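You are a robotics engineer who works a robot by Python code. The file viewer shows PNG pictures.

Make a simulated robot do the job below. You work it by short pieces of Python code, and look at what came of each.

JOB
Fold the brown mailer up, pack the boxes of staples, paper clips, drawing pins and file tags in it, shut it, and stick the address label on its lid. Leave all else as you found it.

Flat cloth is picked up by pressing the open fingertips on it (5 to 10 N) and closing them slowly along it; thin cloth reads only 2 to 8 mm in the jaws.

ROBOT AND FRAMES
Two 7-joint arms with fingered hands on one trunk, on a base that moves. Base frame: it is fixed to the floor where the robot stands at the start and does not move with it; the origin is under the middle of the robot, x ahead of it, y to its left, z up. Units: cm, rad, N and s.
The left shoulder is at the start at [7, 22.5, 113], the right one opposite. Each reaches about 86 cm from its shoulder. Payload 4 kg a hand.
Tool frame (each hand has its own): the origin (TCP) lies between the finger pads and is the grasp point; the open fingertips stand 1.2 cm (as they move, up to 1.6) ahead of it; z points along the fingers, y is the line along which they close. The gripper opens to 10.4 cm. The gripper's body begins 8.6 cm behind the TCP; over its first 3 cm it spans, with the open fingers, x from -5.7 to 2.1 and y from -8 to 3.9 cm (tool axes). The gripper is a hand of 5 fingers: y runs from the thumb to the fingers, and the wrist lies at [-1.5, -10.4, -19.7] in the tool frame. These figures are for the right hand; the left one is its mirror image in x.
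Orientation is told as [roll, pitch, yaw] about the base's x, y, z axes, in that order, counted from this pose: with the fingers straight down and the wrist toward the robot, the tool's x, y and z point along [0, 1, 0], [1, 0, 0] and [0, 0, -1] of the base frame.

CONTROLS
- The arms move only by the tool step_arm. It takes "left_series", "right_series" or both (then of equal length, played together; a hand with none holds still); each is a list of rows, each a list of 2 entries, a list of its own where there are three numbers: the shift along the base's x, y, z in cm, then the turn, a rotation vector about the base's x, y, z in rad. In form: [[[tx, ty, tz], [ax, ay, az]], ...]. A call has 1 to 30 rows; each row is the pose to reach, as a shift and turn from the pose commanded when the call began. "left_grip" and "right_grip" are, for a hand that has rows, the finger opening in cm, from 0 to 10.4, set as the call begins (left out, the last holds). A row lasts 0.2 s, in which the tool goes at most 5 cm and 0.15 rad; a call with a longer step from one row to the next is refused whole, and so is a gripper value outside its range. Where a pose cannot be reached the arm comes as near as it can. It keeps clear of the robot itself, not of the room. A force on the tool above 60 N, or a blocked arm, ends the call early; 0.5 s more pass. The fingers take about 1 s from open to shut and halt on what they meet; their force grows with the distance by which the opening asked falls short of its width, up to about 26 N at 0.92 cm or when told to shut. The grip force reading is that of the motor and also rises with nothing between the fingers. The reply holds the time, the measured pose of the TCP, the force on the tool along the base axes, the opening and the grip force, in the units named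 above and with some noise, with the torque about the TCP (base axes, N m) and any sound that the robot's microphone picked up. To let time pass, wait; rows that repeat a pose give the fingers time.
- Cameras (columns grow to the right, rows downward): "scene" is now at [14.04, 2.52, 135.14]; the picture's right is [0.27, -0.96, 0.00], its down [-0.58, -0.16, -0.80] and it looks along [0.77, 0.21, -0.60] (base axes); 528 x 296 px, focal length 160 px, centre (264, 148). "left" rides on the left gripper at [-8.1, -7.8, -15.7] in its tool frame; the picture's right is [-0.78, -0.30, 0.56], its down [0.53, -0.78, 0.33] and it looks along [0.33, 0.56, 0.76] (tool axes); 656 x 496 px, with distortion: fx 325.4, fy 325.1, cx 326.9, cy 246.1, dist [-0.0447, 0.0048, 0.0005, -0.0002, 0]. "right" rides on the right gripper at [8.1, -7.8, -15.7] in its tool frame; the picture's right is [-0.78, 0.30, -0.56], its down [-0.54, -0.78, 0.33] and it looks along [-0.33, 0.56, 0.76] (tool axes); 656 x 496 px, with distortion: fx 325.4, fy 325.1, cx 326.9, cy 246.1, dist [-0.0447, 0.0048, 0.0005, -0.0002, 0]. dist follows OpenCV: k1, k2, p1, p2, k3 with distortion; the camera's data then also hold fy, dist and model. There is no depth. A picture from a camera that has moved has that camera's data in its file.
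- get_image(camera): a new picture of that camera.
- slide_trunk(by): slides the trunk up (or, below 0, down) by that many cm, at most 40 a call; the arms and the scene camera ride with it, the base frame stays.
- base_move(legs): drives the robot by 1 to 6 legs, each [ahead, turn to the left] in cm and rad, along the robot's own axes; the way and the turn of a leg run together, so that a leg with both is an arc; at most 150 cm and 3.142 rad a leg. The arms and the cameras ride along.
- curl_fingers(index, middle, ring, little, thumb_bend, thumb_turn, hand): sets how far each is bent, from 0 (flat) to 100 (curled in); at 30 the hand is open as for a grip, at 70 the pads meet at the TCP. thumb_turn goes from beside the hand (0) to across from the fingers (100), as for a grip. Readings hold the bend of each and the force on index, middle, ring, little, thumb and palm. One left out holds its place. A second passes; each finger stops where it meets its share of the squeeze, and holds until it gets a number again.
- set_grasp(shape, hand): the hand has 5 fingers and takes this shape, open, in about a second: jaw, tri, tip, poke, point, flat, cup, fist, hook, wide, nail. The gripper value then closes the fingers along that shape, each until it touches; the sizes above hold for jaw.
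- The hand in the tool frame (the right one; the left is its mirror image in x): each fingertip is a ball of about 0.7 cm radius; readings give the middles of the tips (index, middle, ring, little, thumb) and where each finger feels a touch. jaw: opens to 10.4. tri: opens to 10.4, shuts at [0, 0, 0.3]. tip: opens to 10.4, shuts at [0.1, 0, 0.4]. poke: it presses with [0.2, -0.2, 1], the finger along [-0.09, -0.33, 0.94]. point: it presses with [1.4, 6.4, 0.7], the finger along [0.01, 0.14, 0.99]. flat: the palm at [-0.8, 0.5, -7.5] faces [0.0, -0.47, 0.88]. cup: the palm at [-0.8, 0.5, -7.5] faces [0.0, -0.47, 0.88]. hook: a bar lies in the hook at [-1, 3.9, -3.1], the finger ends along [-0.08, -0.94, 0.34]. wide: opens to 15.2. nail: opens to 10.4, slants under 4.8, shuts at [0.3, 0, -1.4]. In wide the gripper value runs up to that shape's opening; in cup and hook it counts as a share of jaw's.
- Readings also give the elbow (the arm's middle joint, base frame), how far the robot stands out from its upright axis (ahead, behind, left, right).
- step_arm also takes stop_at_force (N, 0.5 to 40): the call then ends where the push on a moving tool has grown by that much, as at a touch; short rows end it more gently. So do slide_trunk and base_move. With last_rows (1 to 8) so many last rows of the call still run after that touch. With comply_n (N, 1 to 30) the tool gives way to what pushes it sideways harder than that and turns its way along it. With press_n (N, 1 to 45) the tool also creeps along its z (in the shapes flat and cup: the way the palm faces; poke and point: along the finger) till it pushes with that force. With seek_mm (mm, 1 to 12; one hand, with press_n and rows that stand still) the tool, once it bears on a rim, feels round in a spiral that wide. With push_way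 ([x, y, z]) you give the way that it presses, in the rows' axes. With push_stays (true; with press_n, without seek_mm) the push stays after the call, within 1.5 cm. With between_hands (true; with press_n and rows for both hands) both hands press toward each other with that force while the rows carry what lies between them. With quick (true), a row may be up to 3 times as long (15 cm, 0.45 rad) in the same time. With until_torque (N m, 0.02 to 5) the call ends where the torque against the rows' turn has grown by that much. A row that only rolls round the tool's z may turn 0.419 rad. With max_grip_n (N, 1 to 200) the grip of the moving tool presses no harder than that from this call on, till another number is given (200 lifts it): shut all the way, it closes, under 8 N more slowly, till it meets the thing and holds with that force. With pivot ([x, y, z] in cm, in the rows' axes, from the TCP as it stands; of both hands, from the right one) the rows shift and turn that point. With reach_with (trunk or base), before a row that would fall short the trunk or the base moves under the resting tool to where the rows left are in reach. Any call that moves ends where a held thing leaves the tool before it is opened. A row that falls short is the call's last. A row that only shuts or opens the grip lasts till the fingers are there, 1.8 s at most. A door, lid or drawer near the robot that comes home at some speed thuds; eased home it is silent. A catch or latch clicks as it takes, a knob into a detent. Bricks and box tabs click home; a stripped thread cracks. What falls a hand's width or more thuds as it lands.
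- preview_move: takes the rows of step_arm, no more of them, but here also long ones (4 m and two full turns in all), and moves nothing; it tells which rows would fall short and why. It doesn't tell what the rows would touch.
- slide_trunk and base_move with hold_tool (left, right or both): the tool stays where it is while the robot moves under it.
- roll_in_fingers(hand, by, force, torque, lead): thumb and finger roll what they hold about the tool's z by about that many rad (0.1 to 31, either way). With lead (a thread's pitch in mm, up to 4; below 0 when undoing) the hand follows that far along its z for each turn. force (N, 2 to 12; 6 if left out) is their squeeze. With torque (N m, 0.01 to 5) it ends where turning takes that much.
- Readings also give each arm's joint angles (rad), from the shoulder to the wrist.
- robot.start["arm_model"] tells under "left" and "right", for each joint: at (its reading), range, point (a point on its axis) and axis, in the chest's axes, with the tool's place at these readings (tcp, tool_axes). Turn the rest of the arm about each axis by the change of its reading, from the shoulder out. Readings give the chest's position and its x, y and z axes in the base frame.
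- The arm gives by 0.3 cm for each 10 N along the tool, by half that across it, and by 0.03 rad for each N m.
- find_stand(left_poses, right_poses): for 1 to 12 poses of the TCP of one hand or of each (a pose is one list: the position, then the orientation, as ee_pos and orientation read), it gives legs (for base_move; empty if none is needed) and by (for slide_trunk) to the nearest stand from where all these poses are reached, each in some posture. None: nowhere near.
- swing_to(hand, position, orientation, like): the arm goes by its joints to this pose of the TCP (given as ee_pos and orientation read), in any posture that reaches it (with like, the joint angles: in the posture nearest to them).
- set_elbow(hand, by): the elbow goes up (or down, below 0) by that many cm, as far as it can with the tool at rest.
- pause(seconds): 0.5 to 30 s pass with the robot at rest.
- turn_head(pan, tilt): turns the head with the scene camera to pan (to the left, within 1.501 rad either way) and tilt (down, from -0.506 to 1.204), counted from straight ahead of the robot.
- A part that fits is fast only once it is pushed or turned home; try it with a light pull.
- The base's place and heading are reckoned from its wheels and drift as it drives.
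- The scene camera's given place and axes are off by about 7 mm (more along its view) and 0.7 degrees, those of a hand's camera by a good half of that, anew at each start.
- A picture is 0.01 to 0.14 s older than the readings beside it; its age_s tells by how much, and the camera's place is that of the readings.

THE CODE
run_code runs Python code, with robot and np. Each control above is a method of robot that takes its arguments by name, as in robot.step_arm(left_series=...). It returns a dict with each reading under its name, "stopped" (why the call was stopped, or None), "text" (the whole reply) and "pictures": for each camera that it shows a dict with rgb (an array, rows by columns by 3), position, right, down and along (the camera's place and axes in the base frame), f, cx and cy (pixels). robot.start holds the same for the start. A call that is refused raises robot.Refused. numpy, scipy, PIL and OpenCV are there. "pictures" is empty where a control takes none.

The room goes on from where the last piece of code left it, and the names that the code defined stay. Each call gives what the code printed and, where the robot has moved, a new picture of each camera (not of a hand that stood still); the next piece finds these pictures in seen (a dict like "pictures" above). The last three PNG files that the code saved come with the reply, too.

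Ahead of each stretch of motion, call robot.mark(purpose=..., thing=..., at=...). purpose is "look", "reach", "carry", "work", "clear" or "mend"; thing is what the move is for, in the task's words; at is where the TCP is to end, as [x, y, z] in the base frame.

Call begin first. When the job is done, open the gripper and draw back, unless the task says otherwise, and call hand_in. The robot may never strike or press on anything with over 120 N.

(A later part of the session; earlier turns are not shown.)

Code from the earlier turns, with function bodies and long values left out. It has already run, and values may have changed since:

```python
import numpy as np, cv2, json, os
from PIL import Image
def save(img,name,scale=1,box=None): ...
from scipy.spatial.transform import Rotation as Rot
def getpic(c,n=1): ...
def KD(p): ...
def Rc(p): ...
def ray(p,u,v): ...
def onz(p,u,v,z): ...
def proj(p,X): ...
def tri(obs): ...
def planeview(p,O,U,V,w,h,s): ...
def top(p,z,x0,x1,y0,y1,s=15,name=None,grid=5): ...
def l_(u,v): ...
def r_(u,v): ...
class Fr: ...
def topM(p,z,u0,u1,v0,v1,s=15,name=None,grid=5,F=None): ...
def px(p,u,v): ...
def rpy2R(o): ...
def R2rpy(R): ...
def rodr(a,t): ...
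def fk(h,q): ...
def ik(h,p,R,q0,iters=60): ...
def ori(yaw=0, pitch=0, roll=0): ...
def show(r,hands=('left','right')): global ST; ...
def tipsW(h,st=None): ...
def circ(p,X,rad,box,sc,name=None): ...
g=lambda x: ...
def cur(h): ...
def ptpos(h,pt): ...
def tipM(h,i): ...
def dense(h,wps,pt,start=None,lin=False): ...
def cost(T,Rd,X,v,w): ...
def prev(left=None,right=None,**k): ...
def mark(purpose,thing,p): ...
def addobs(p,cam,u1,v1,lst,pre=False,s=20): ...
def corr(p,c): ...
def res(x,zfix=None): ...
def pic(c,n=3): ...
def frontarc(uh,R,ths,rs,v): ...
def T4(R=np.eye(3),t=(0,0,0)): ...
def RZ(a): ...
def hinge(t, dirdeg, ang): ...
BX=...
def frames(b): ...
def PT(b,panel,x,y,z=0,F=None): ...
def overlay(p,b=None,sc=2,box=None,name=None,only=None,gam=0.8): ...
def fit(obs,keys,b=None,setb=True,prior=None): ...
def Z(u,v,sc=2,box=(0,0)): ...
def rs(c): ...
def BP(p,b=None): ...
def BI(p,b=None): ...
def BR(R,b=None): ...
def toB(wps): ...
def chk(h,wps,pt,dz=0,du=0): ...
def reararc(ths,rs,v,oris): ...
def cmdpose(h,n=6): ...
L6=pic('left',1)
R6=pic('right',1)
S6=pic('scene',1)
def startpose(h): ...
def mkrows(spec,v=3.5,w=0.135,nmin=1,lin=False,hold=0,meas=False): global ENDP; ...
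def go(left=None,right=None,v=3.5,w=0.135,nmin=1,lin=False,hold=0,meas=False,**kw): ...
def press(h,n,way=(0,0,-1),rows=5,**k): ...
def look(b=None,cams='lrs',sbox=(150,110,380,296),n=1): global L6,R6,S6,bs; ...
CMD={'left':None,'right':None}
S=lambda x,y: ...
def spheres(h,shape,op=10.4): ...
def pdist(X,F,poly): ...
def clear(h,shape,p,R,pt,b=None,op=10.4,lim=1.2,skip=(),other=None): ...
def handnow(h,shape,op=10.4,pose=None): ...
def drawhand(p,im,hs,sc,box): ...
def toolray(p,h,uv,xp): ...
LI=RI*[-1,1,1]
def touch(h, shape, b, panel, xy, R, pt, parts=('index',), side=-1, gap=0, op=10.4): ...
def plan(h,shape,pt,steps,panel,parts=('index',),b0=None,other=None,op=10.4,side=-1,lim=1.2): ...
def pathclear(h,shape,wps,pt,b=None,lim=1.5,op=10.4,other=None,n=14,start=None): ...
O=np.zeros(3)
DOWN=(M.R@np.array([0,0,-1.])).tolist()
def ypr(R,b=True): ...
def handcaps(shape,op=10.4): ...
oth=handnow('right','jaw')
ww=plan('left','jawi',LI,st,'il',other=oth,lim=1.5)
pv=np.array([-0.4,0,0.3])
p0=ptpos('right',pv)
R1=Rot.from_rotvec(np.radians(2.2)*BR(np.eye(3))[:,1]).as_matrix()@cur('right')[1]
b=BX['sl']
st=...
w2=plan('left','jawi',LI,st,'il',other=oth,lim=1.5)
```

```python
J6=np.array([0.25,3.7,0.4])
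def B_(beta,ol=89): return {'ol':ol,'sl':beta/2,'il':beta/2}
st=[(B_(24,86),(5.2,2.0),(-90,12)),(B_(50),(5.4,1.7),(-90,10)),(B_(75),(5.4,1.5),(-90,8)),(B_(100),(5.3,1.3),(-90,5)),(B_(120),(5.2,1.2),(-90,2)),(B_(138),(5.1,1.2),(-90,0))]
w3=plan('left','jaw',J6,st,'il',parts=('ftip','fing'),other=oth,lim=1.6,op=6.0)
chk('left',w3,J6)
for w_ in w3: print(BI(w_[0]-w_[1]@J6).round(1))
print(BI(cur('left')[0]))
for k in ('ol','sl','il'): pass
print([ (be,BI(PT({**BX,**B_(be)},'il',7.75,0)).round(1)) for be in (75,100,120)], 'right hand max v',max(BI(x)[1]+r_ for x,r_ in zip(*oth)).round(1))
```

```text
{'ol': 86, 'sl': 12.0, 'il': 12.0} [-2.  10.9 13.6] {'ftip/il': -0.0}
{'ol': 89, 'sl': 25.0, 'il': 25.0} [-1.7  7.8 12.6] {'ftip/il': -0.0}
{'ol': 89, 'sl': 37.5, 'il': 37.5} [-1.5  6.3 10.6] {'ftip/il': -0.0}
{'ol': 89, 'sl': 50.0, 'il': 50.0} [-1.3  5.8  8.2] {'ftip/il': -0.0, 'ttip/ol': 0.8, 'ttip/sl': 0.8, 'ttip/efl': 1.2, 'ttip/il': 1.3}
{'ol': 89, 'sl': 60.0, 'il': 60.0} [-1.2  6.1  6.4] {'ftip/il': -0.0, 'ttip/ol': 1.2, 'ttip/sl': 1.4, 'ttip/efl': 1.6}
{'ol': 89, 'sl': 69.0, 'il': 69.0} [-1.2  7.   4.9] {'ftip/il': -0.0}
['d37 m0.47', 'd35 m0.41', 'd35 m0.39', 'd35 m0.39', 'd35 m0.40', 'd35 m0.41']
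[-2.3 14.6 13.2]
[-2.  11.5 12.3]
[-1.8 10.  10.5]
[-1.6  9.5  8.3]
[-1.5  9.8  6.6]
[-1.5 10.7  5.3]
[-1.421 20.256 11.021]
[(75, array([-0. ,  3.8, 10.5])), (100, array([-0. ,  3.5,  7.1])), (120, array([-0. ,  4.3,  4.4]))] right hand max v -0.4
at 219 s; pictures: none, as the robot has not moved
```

```python
J6=np.array([0.25,4.0,0.4])
st=[(B_(24,86),(5.2,2.0),(-90,13)),(B_(50),(5.4,1.7),(-90,14)),(B_(72),(5.4,1.5),(-90,14)),(B_(92),(5.3,1.3),(-90,12)),(B_(115),(5.2,1.2),(-90,6)),(B_(138),(5.1,1.2),(-90,0))]
w3=plan('left','jaw',J6,st,'il',parts=('ftip','fing'),other=oth,lim=1.6,op=6.6)
p0=ptpos('right',pv)
R1=Rot.from_rotvec(np.radians(-6.5)*BR(np.eye(3))[:,1]).as_matrix()@cur('right')[1];print(ypr(R1))
mark('work','mailer floor (hold it down)',p0)
r=go(right=([(p0,R1)],pv),v=2,w=0.06,meas=True,press_n=18,push_way=DOWN,push_stays=True)
mark('work','mailer left inner wall',w3[3][0])
r=go(left=(w3[:1],J6),v=1.8,left_grip=6.6)
print(ST['left_fingertips'])
look(cams='lr')
```

```text
{'ol': 86, 'sl': 12.0, 'il': 12.0} [-2.  10.9 13.6] {'ftip/il': -0.0}
{'ol': 89, 'sl': 25.0, 'il': 25.0} [-1.7  7.8 12.6] {'ftip/il': -0.0}
{'ol': 89, 'sl': 36.0, 'il': 36.0} [-1.5  6.4 10.9] {'ftip/il': -0.0}
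{'ol': 89, 'sl': 46.0, 'il': 46.0} [-1.3  5.8  9. ] {'ftip/il': -0.0, 'ttip/ol': 1.4, 'ttip/sl': 1.4}
{'ol': 89, 'sl': 57.5, 'il': 57.5} [-1.2  6.   6.8] {'ftip/il': -0.0}
{'ol': 89, 'sl': 69.0, 'il': 69.0} [-1.2  7.   4.9] {'ftip/il': -0.0}
[84.9  2.9  0.3]
t 219.9 stopped: None
  left M [-15.23  21.08  10.98] F [-0.   0.4  0. ] w 15.24 ff [0.7, 0.0, 0.0, 0.1, 0.1, 0.0]
  right M [-9.26 -5.69  1.1 ] F [ 0.9 -0.2 16.2] w 9.37 ff [0.0, 3.3, 0.1, 0.0, 13.2, 0.0]
  > right joints allow a turn about the tool's z of: [2.967, -2.793]
t 221.4 stopped: None
  left M [-15.56  15.56  13.11] F [-0.4  1.3  0. ] w 6.48 ff [0.1, 1.2, 0.0, 0.1, 0.1, 0.0]
  right M [-9.26 -5.69  1.08] F [ 2.3  1.2 16.8] w 9.34 ff [0.0, 2.6, 0.1, 0.0, 14.1, 0.1]
  > left joints allow a turn about the tool's z of: [2.443, -1.047]
[[-0.65, 3.86, 0.41], [1.13, 3.88, 0.38], [2.72, 4.11, 0.03], [4.23, 4.3, -1.15], [-0.05, -3.85, 0.27]]
at 222 s; pictures: scene, right, left, l.png, r.png
```

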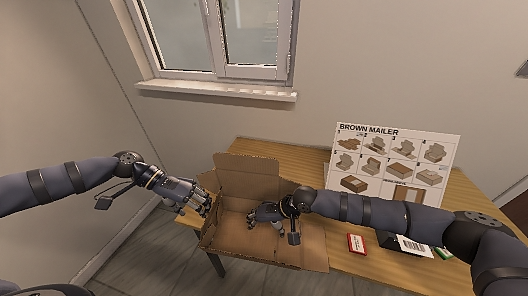

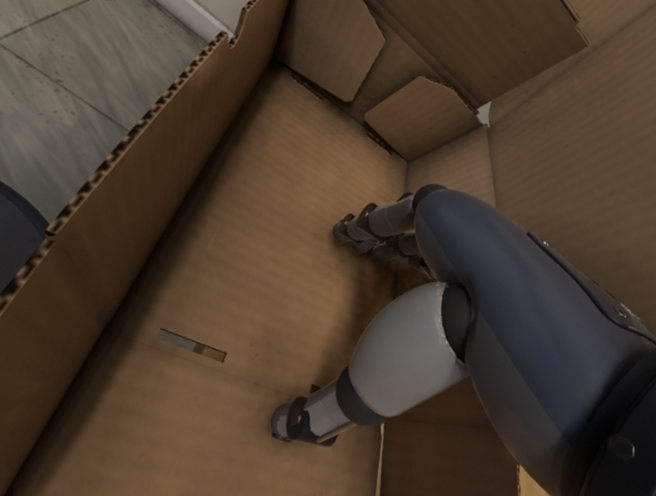

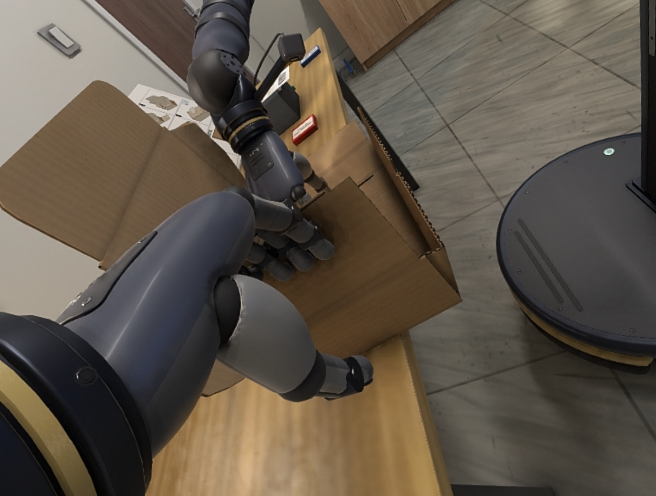

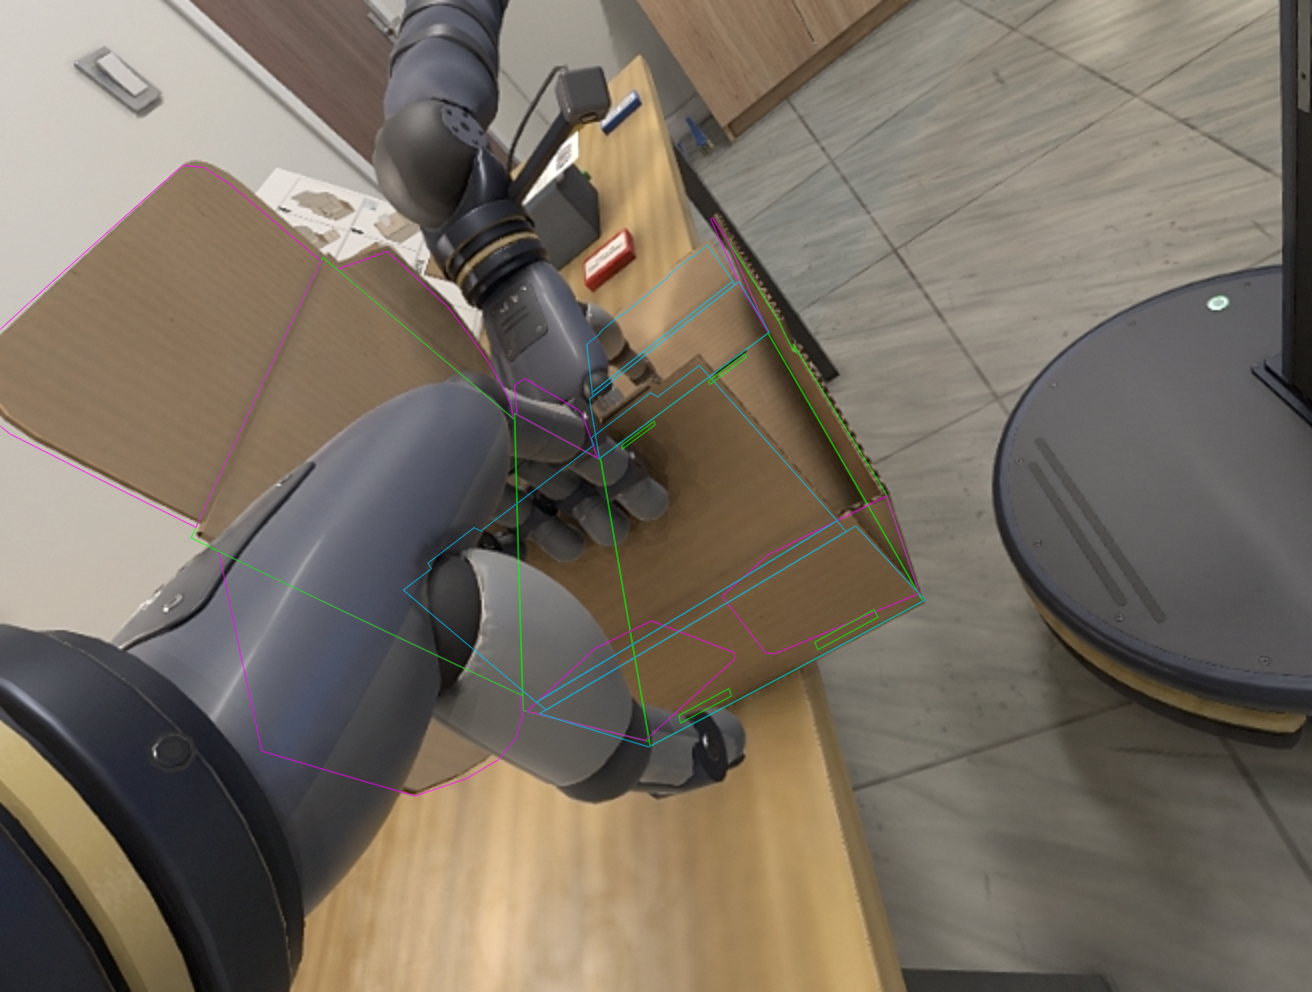

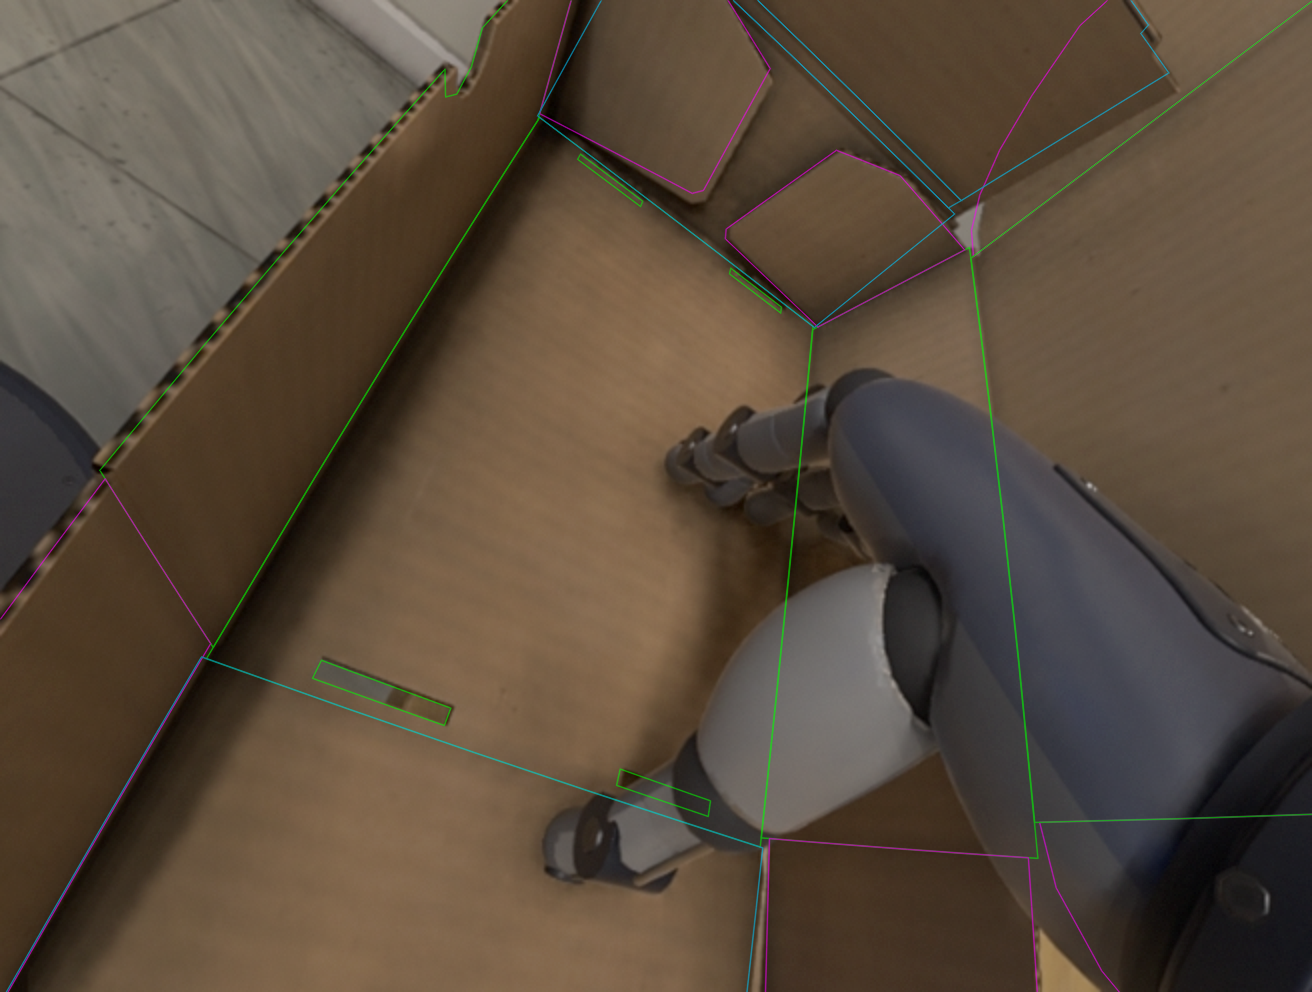

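```python
r=go(left=(w3[1:5],J6),v=1.3)
BX.update(B_(115))
look(cams='lr')
print([BI(tipM('left',i)).round(1) for i in range(5)])
```

```text
t 225.9 stopped: None
  left M [-14.25  10.41   7.82] F [-4.   1.1 24.2] w 6.67 ff [3.7, 18.9, 0.0, 0.1, 0.1, 0.0]
  right M [-9.35 -5.85  1.13] F [ 2.4  2.  17.1] w 9.3 ff [0.1, 2.3, 0.1, 0.0, 15.3, 0.0]
  > left joints allow a turn about the tool's z of: [2.793, -0.524]
[array([-2.1,  5.5,  8. ]), array([-0.5,  5.7,  8.2]), array([1.1, 5.5, 8.4]), array([2.6, 5.5, 9.6]), array([-1.5, 13.6,  7. ])]
at 226 s; pictures: scene, left, l.png, r.png
```

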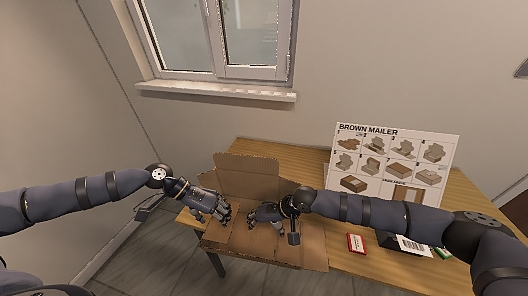

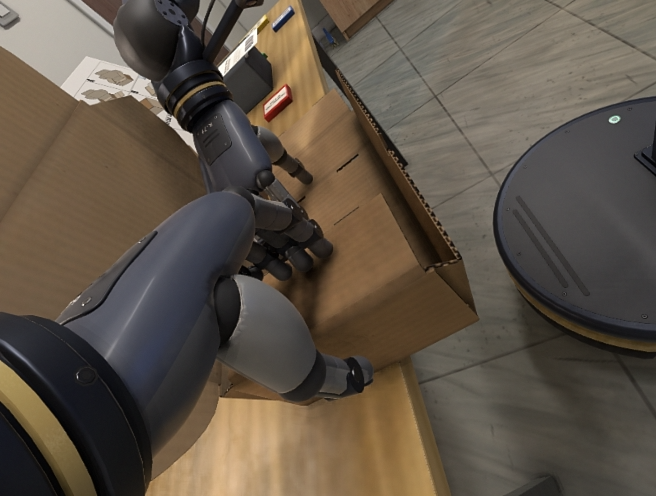

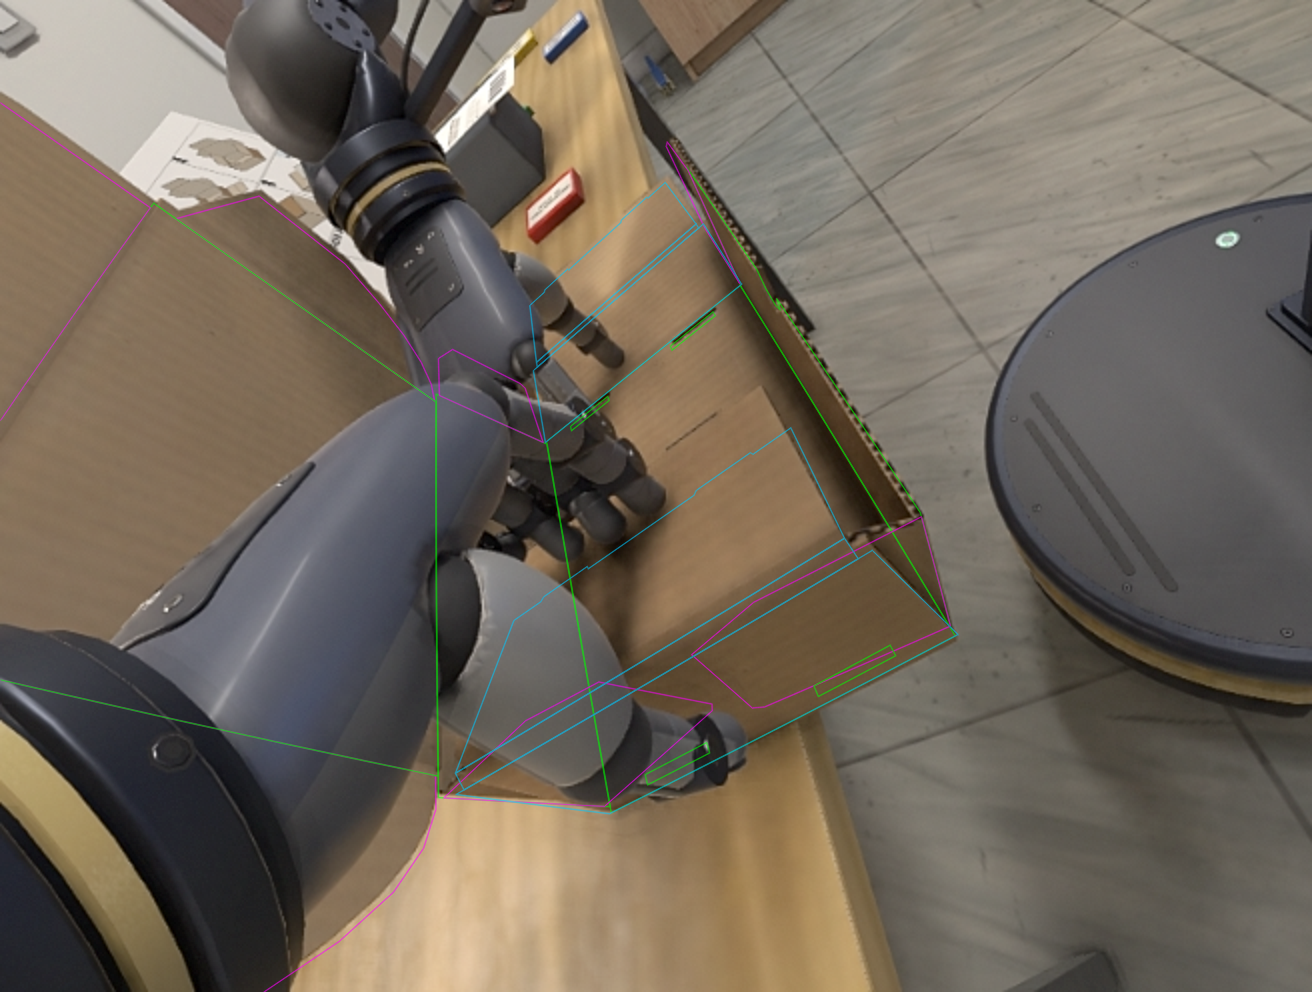

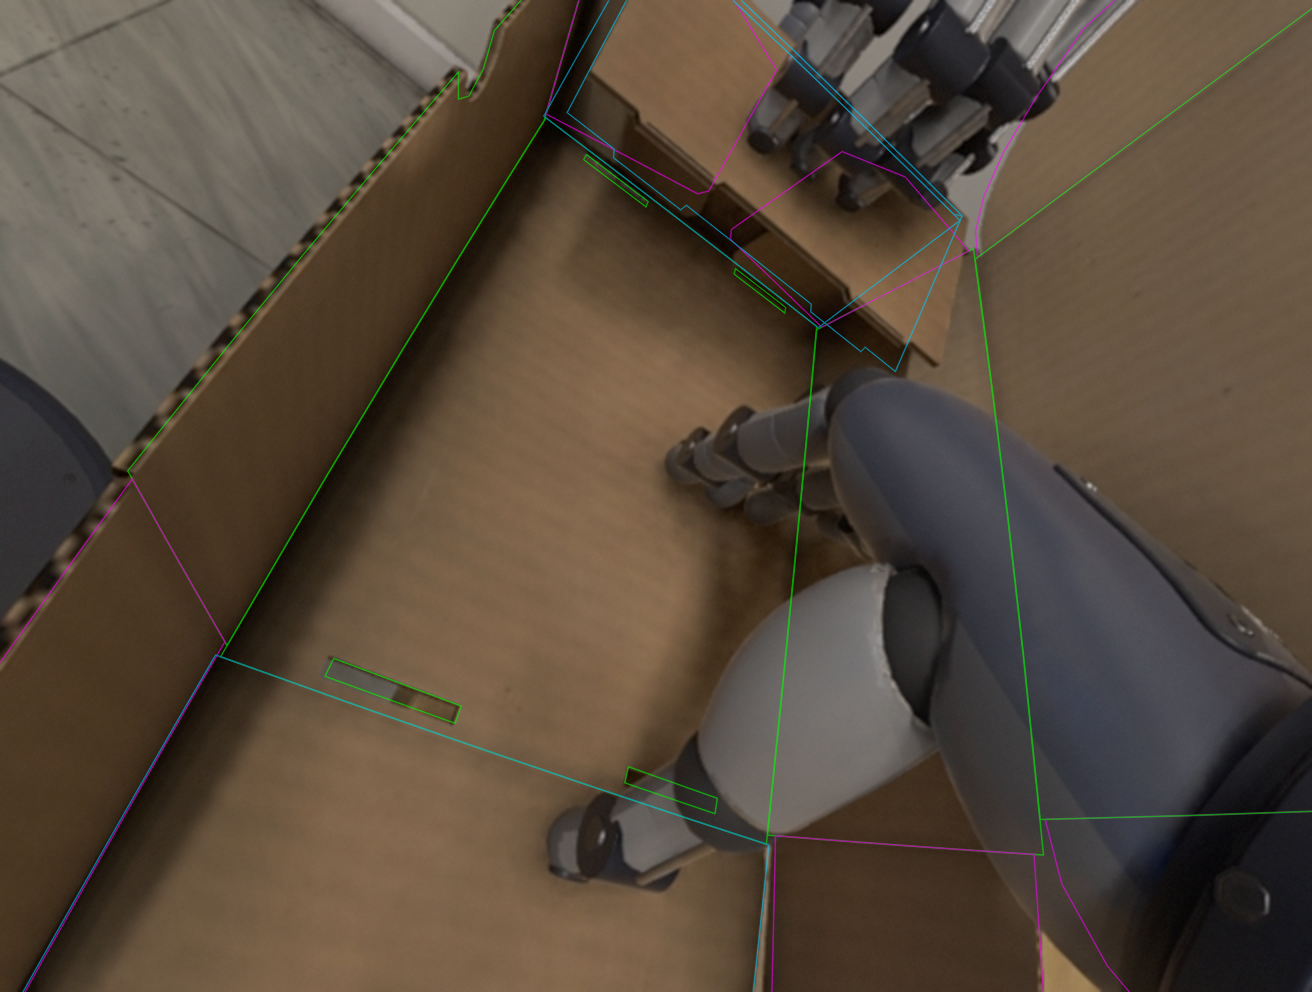

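```python
Lj,Rj=L6,R6
r=go(left=([(w3[3][0]+[0,0,-0.4],w3[3][1])],J6),v=1.0)
obs=[(Lj,'il',(7.5,7.03),Z(762,386)),(Rj,'il',(7.5,-7.03),Z(939,362)),(Rj,'il',(7.5,7.03),Z(593,70)),(Lj,'ol',(7.8,7.75),Z(858,548)),(Lj,'f',(7.65,-11.2),Z(921,517)),(Lj,'efl',((0,7.45),(4.75,7.15)),Z(855,537)),(Rj,'erl',(7.15,-0.5),Z(735,252)),(Rj,'r',(7.65,11.2),Z(980,254))]
BX.update(ol=94,sl=50,il=45)
fit(obs,['ol','sl','il','f','efl','r','erl'])
look(cams='')
save_=lambda p,box,sc,name: Image.fromarray((255*(np.array(Image.fromarray(p['rgb']).crop(box).resize(((box[2]-box[0])*sc,(box[3]-box[1])*sc),Image.BICUBIC))/255.)**0.7).astype(np.uint8)).save(name)
save_(Lj,(360,170,510,340),7,'a.png');save_(Rj,(260,0,520,200),5,'b.png');save_(L6,(360,170,510,340),7,'c.png')
```

```text
t 228.9 stopped: None
  left M [-14.27  10.38   8.27] F [ 0.9 -1.6  2.6] w 6.35 ff [0.1, 2.9, 0.0, 0.0, 0.0, 0.0]
  right M [-9.3  -5.89  1.32] F [-0.2 -0.2 18.1] w 9.34 ff [0.1, 3.5, 0.0, 0.0, 14.9, 0.1]
  > left joints allow a turn about the tool's z of: [2.618, -0.524]
{'ol': 90.73, 'sl': 48.9, 'il': 50.4, 'f': 78.69, 'efl': 101.94, 'r': 77.05, 'erl': 108.73} res [2.  1.2 1.1 5.5 2.4 0.  0.3 1.5]
at 229 s; pictures: scene, left, a.png, b.png, c.png
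```

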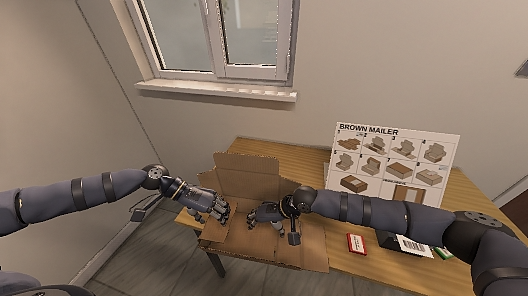

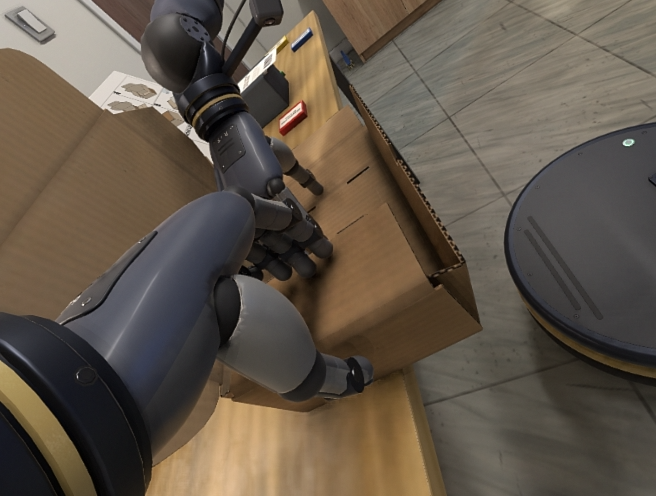

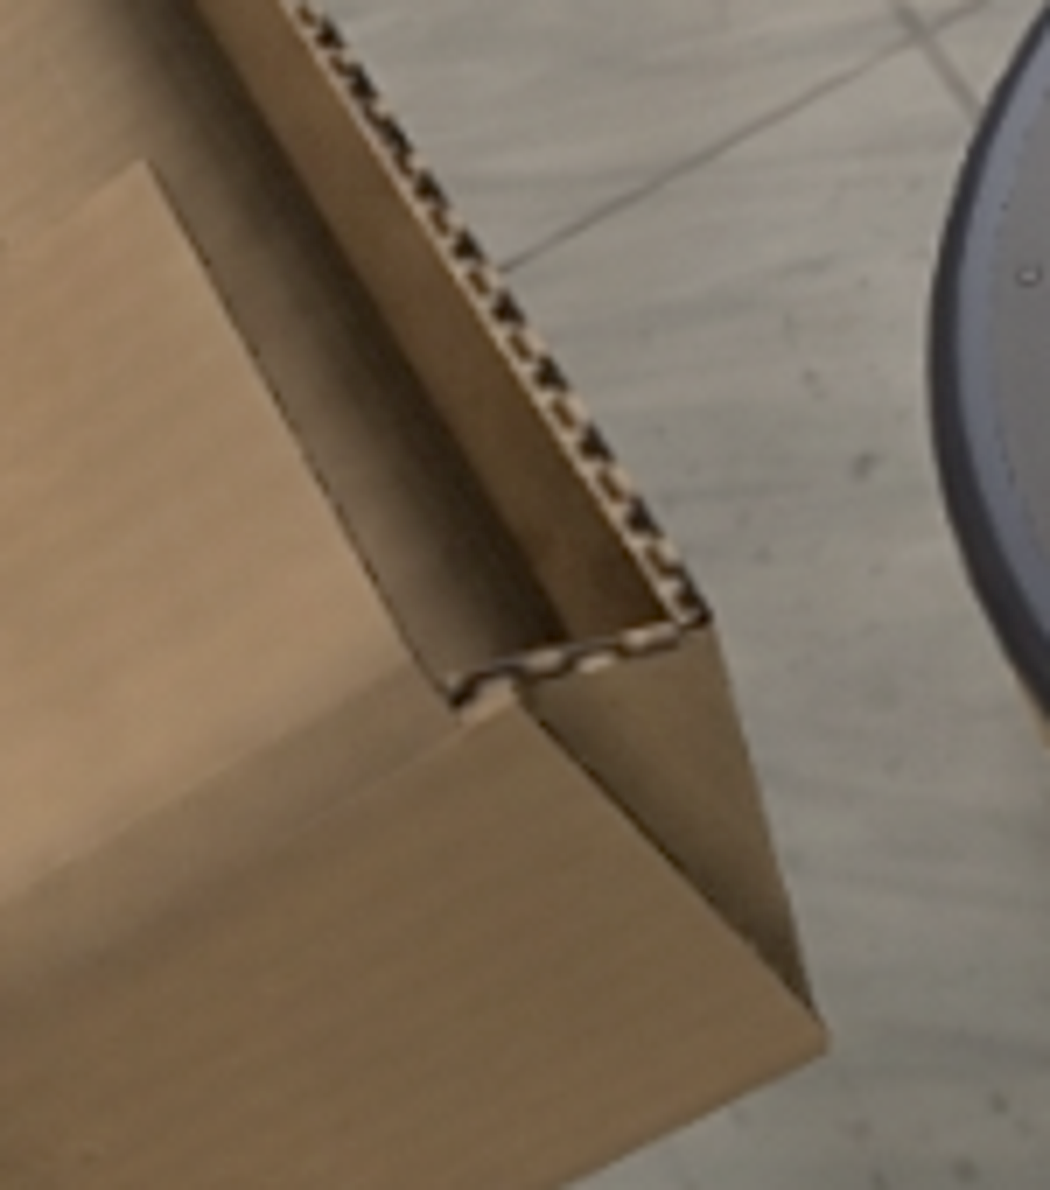

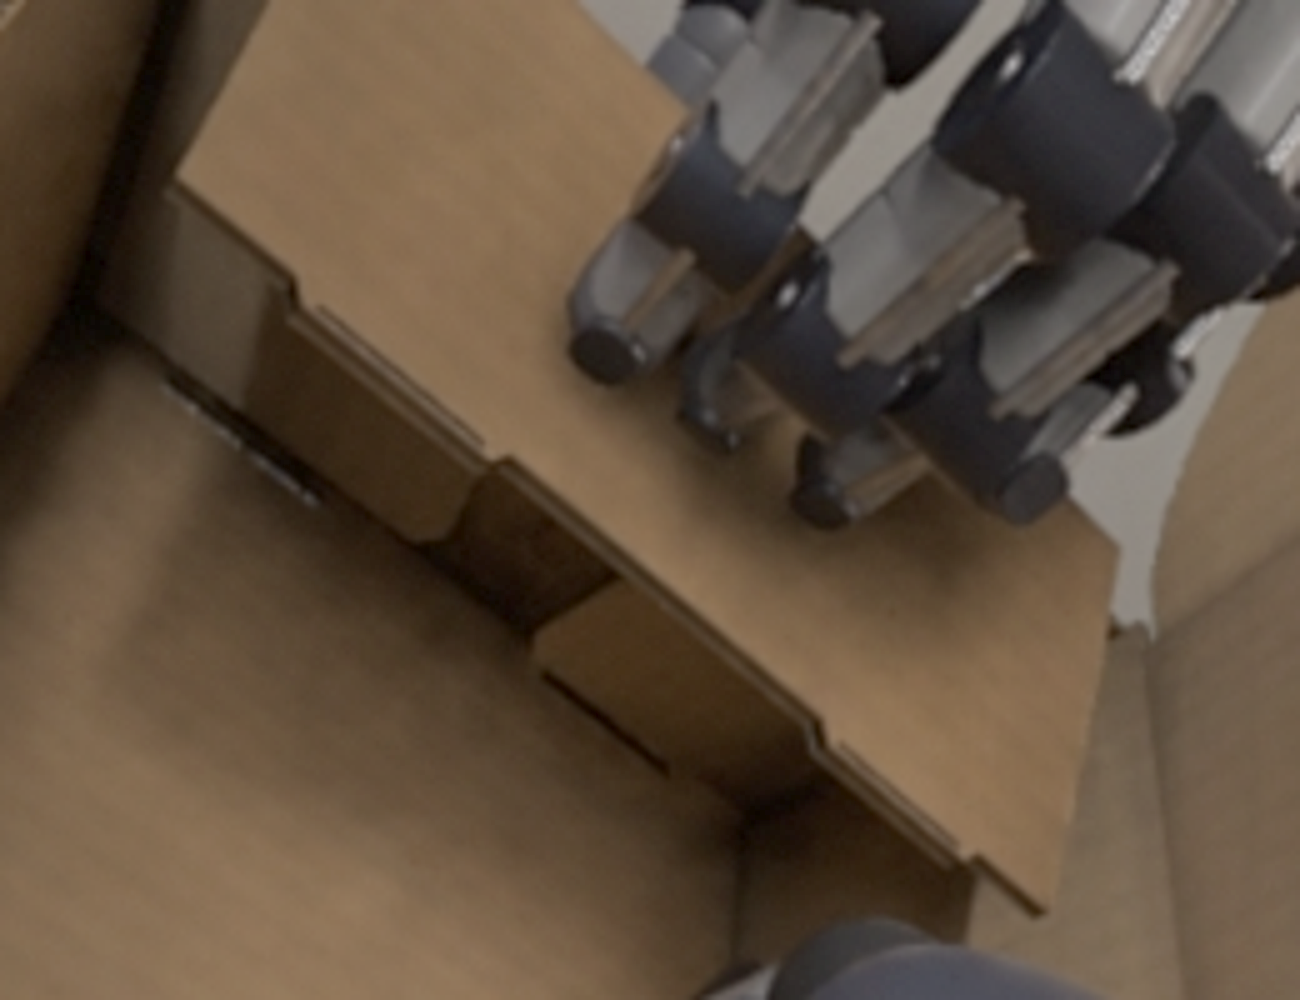

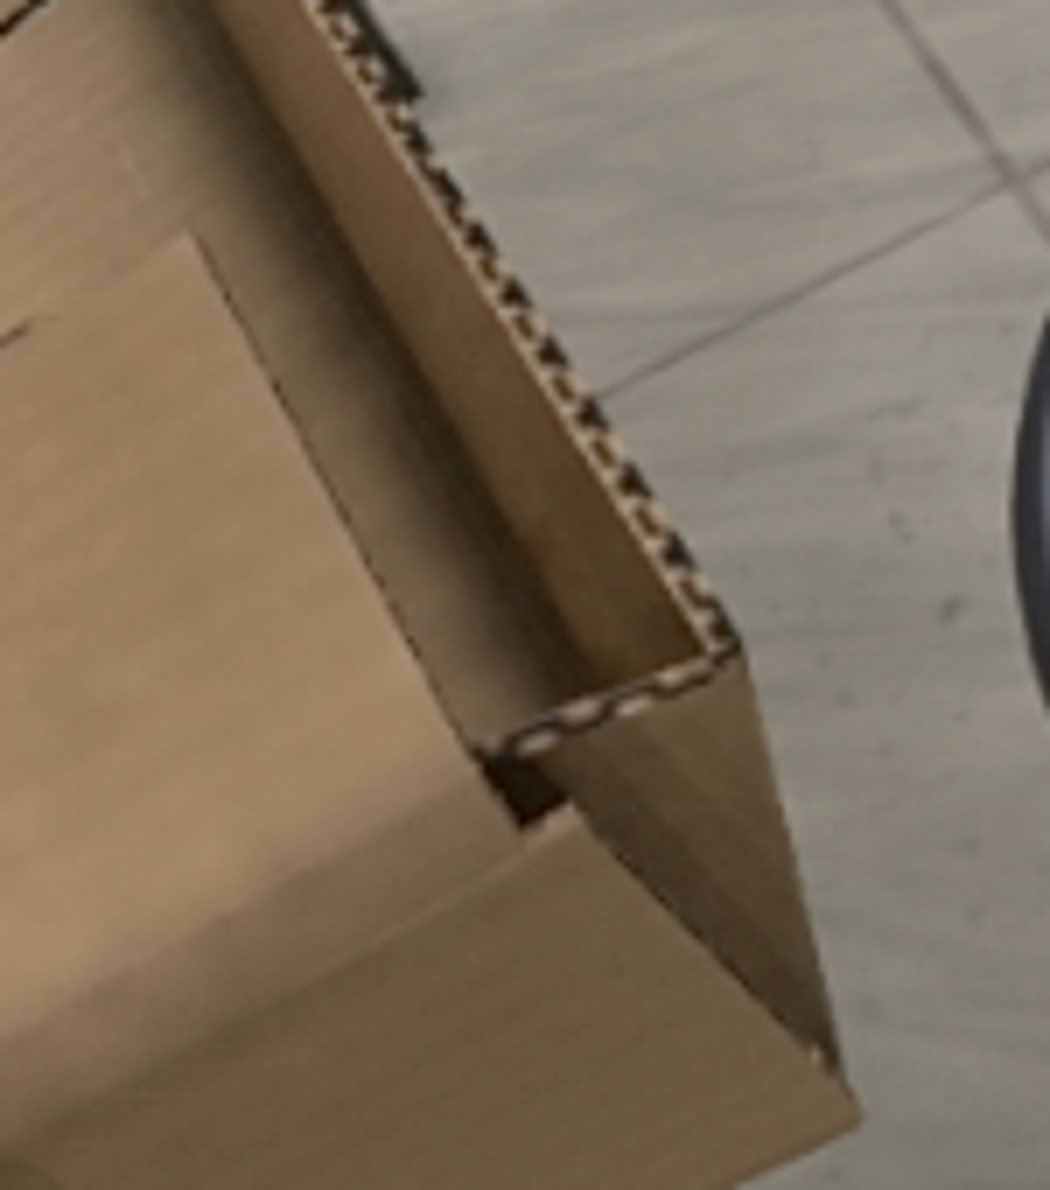

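```python
look(cams='')
def crop(p,box,sc,name,b=None,only=None): overlay(p,b,sc=sc,box=box,name=name,only=only,gam=0.7)
BX.update(ol=86,sl=50,il=50,efl=92,erl=97,r=79)
crop(L6,(320,170,510,360),6,'a.png',only=['ol','sl','il','efl','f']);crop(R6,(260,0,520,200),5,'b.png',only=['ol','sl','il','efl','f','erl','r'])
print([BI(tipM('left',i)).round(1) for i in range(5)],ST['left_finger forces'])
pL,RL=cur('left');pvL=np.array([1.1,3.9,0.4])
for ro in (0,10,16):
    Rn=BR(ori(-90,12,ro));print(ro,clear('left','jaw',pL+RL@pvL,Rn,pvL,{**BX,'r':89,'lid':17},op=6.6,lim=2,skip=('il','sl','ol','efl','erl')))
```

```text
[array([-2.1,  5.5,  8.7]), array([-0.5,  6.1,  8.5]), array([1.2, 5.6, 9.1]), array([ 2.7,  5.6, 10.3]), array([-1.6, 13.5,  7.1])] [0.1, 2.9, 0.0, 0.0, 0.0, 0.0]
0 {'palm/dl': -0.5, 'palm/lid': 0.7, 'fing/dl': 0.8, 'fing/lid': 0.8, 'wrist/dl': 1.1, 'ftip/lid': 1.9}
10 {'palm/dl': 1.6}
16 {}
at 231 s; pictures: a.png, b.png
```

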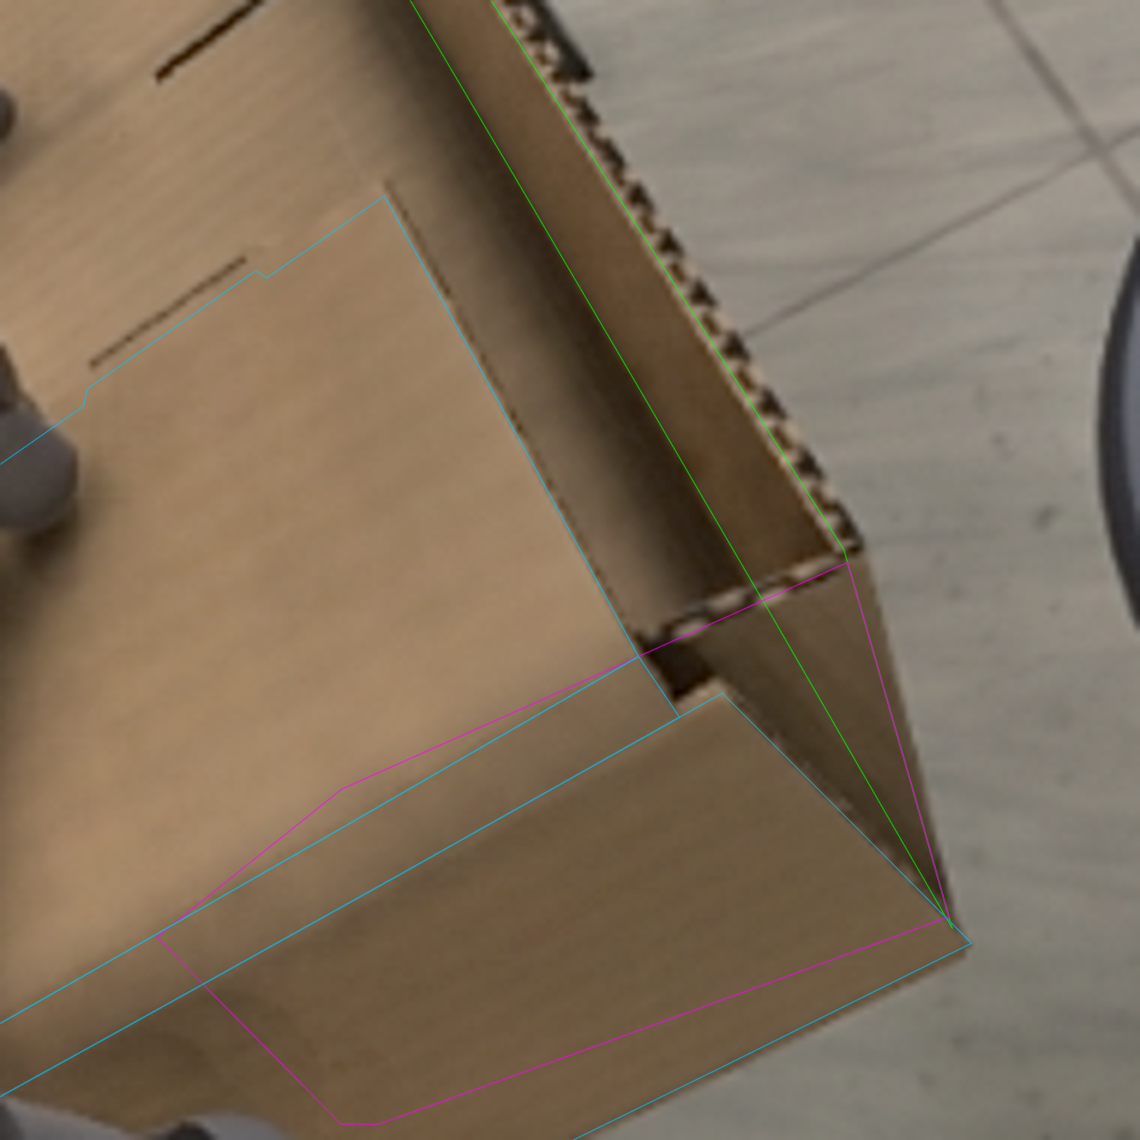

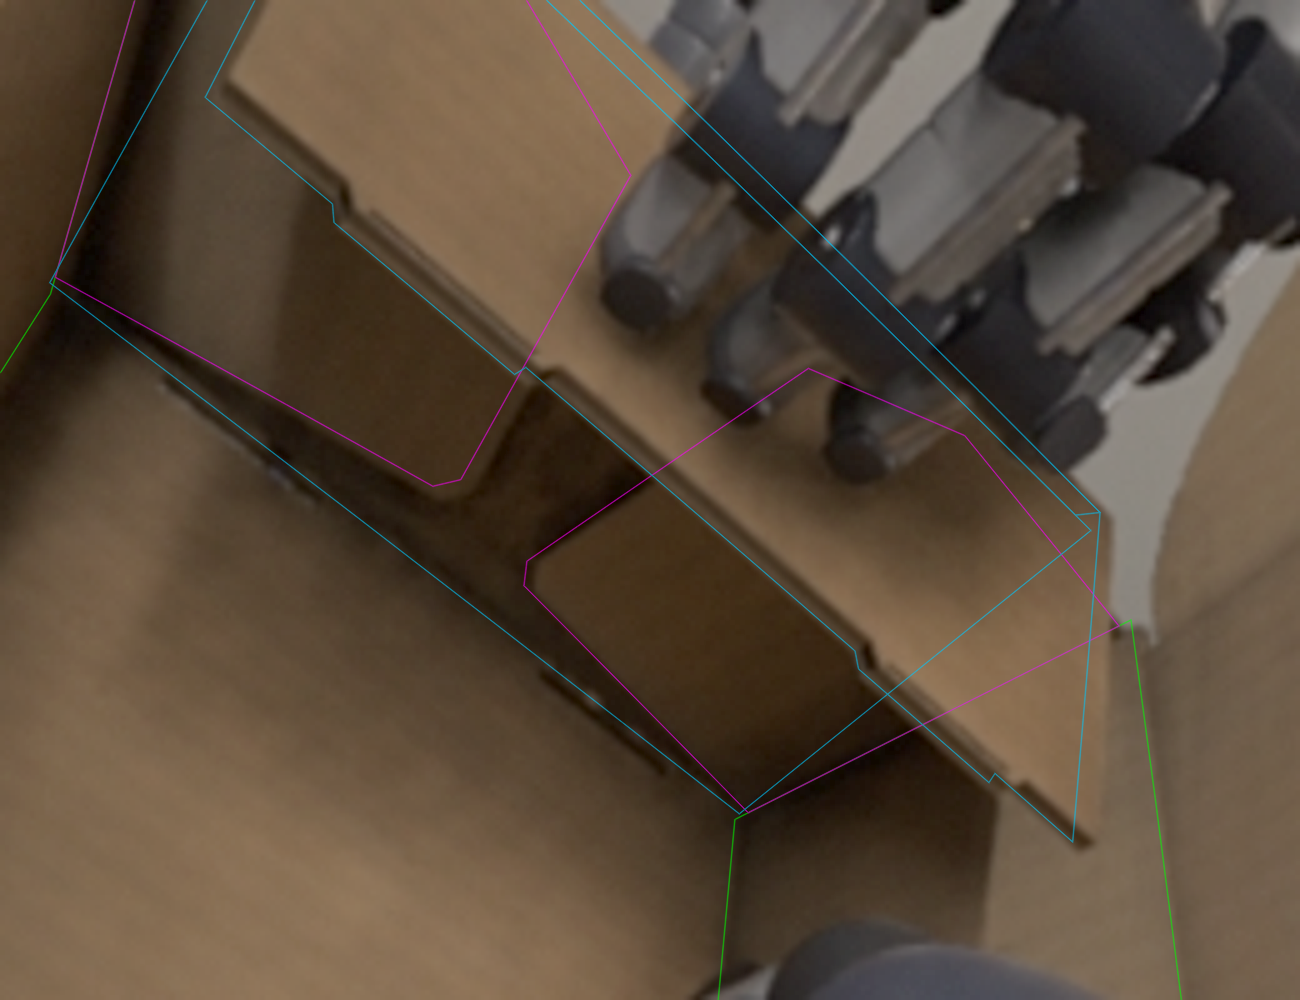

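```python
BX.update(ol=86,sl=49,il=49,efl=92,erl=97,r=79.5,lid=13,f=78.5)
Rb=BR(ori(102,25))
w5=toB([((1.2,-8.5,4.5),ori(85,3,-3)),((0.5,-18,11),ori(87,8,-5)),((4,-24.5,16),ori(93,17)),((11.5,-22,18),ori(100,24)),((12.3,-14,18),ori(102,25)),((11.6,-8.5,18),ori(102,25))])
pathclear('right','jaw',w5,O,op=2,lim=2.2);pathclear('right','jaw',w5[:2],O,op=10,lim=1.5)
chk('right',w5,O);prev(right=(w5,O),v=4)
st=[({'r':84,'lid':15},(10.5,-8.5),(102,25)),({'r':89,'lid':17},(10.5,-8.5),(102,25))]
w6=plan('right','jaw',O,st,'lid',parts=('ftip','fing','ttip','thumb','palm'),op=2,other=handnow('left','jaw',6.6),lim=1.5)
chk('right',w6,O)
```

```text
clearance {'ttip/base': (0.6, 0.04), 'ftip/base': (0.7, 0.04), 'ttip/table': (0.8, 0.04), 'ftip/table': (0.9, 0.04), 'ftip/r': (1.7, 0.04), 'palm/lid': (1.7, 0.04), 'fing/lid': (1.3, 1.0), 'ttip/orr': (1.7, 0.04), 'fing/r': (2.0, 0.04), 'ftip/lid': (1.2, 1.0), 'palm/dr': (2.2, 0.04), 'ftip/dr': (1.5, 0.78), 'ftip/t': (1.2, 1.0), 'fing/t': (1.2, 1.0), 'palm/t': (1.7, 1.0)}
clearance {'ttip/orr': (-0.7, 0.04), 'ttip/table': (-0.5, 0.04), 'ftip/base': (-0.2, 0.04), 'ftip/table': (-0.1, 0.04), 'ttip/base': (0.8, 0.04), 'ftip/r': (1.0, 0.04), 'fing/r': (1.5, 0.04)}
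['d42 m0.67', 'd37 m0.46', 'd43 m0.70', 'd52 m0.61', 'd54 m0.64', 'd54 m0.59']
13 rows: every row is in reach
right fingertips at the last pose, as now bent (base frame): [[52.5, 33.1, 96.2], [53.7, 34.3, 96.2], [55.1, 35.2, 96.6], [57.0, 35.3, 98.2], [59.5, 25.2, 91.6]]
{'r': 84, 'lid': 15} [ 8.4 -8.5 18.3] {'ftip/lid': -0.0, 'ftip/t': 0.4, 'fing/t': 0.5, 'fing/lid': 0.8, 'ttip/lid': 0.9, 'ttip/dr': 1.0, 'palm/t': 1.3, 'thumb/dr': 1.5}
{'r': 89, 'lid': 17} [ 6.4 -8.5 18.3] {'ftip/lid': -0.0, 'ttip/dr': 0.8, 'ttip/lid': 0.8, 'ftip/t': 0.8, 'fing/t': 1.1, 'fing/lid': 1.3}
['d51 m0.71', 'd49 m0.71']
at 235 s; pictures: scene
```

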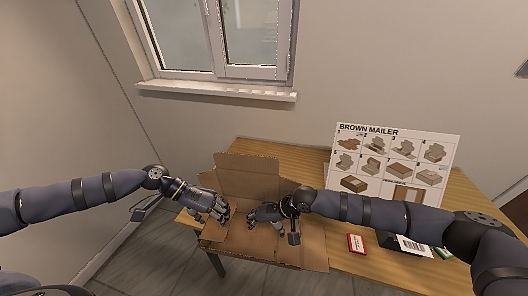

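```python
pvL=np.array([1.1,3.4,0.4])
CMD['left']=None
pc,Rc_=cmdpose('left')[:2];pL=pc+Rc_@pvL
mark('mend','mailer left inner wall',pL)
r=go(left=([(pL+[0,0,-0.05],BR(ori(-90,12,11)))],pvL),v=2,w=0.08)
w5=toB([((1.2,-7.5,4.0),ori(85,3,-2)),((0.5,-18,10.5),ori(87,8,-5)),((4,-24.5,15),ori(93,17)),((11.8,-22,16.5),ori(100,24)),((12.5,-14,16.5),ori(102,25)),((11.6,-8.5,16.5),ori(102,25))])
st=[({'r':84,'lid':15},(8.8,-8.5),(102,25)),({'r':89,'lid':16},(8.8,-8.5),(102,25))]
w6=plan('right','jaw',O,st,'lid',parts=('ftip','fing','ttip','thumb','palm'),op=2,lim=1.0)
mark('mend','mailer rear wall',w6[-1][0])
r=go(right=(w5[:1],O),v=2)
r=go(right=(w5[1:],O),v=4,right_grip=2)
r=go(right=(w6,O),v=1.0)
BX.update(r=89,lid=16)
look()
```

```text
t 238.3 stopped: None
  left M [-14.29  10.45   8.01] F [-0.9 -0.9  2. ] w 6.68 ff [3.0, 0.1, 0.0, 0.0, 0.0, 0.0]
  right M [-9.29 -5.86  1.28] F [ 1.2  0.4 17.3] w 9.3 ff [0.1, 1.8, 0.0, 0.0, 16.6, 0.1]
  > left joints allow a turn about the tool's z of: [2.967, -0.349]
{'r': 84, 'lid': 15} [ 8.7 -8.5 16.6] {'ftip/lid': -0.0, 'fing/lid': 0.5, 'ftip/t': 0.6, 'fing/t': 0.6, 'ttip/lid': 0.9}
{'r': 89, 'lid': 16} [ 7.1 -8.5 16.7] {'ftip/lid': -0.0, 'ttip/dr': 0.8, 'ttip/lid': 0.8, 'fing/lid': 1.0}
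t 239.9 stopped: None
  left M [-14.21  10.53   8.11] F [ 0.3 -1.5  3.1] w 6.66 ff [2.8, 0.0, 0.1, 0.0, 0.1, 0.0]
  right M [-9.69 -6.29  3.94] F [0.5 0.1 0.2] w 10.01 ff [0.0, 0.0, 0.0, 0.0, 0.0, 0.0]
  > right joints allow a turn about the tool's z of: [2.793, -2.967]
t 242.9 stopped: None
  left M [-14.17  10.47   7.87] F [0.  0.3 0.8] w 6.59 ff [1.1, 0.0, 0.0, 0.1, 0.1, 0.0]
  right M [ 0.85 -6.16 16.49] F [0.7 0.4 0.4] w 1.93 ff [0.0, 0.1, 0.0, 0.1, 0.0, 0.0]
  > right joints allow a turn about the tool's z of: [0.698, -1.92]
t 244.4 stopped: None
  left M [-14.18  10.47   7.85] F [ 0.  -0.5  0.6] w 6.59 ff [0.9, 0.0, 0.0, 0.0, 0.1, 0.1]
  right M [-3.62 -6.63 16.74] F [ 1.2 -0.1 -0.1] w 1.93 ff [0.2, 0.0, 0.1, 0.0, 0.0, 0.0]
  > right joints allow a turn about the tool's z of: [0.698, -2.269]
at 244 s; pictures: scene, right, left, l.png, r.png, s.png
```

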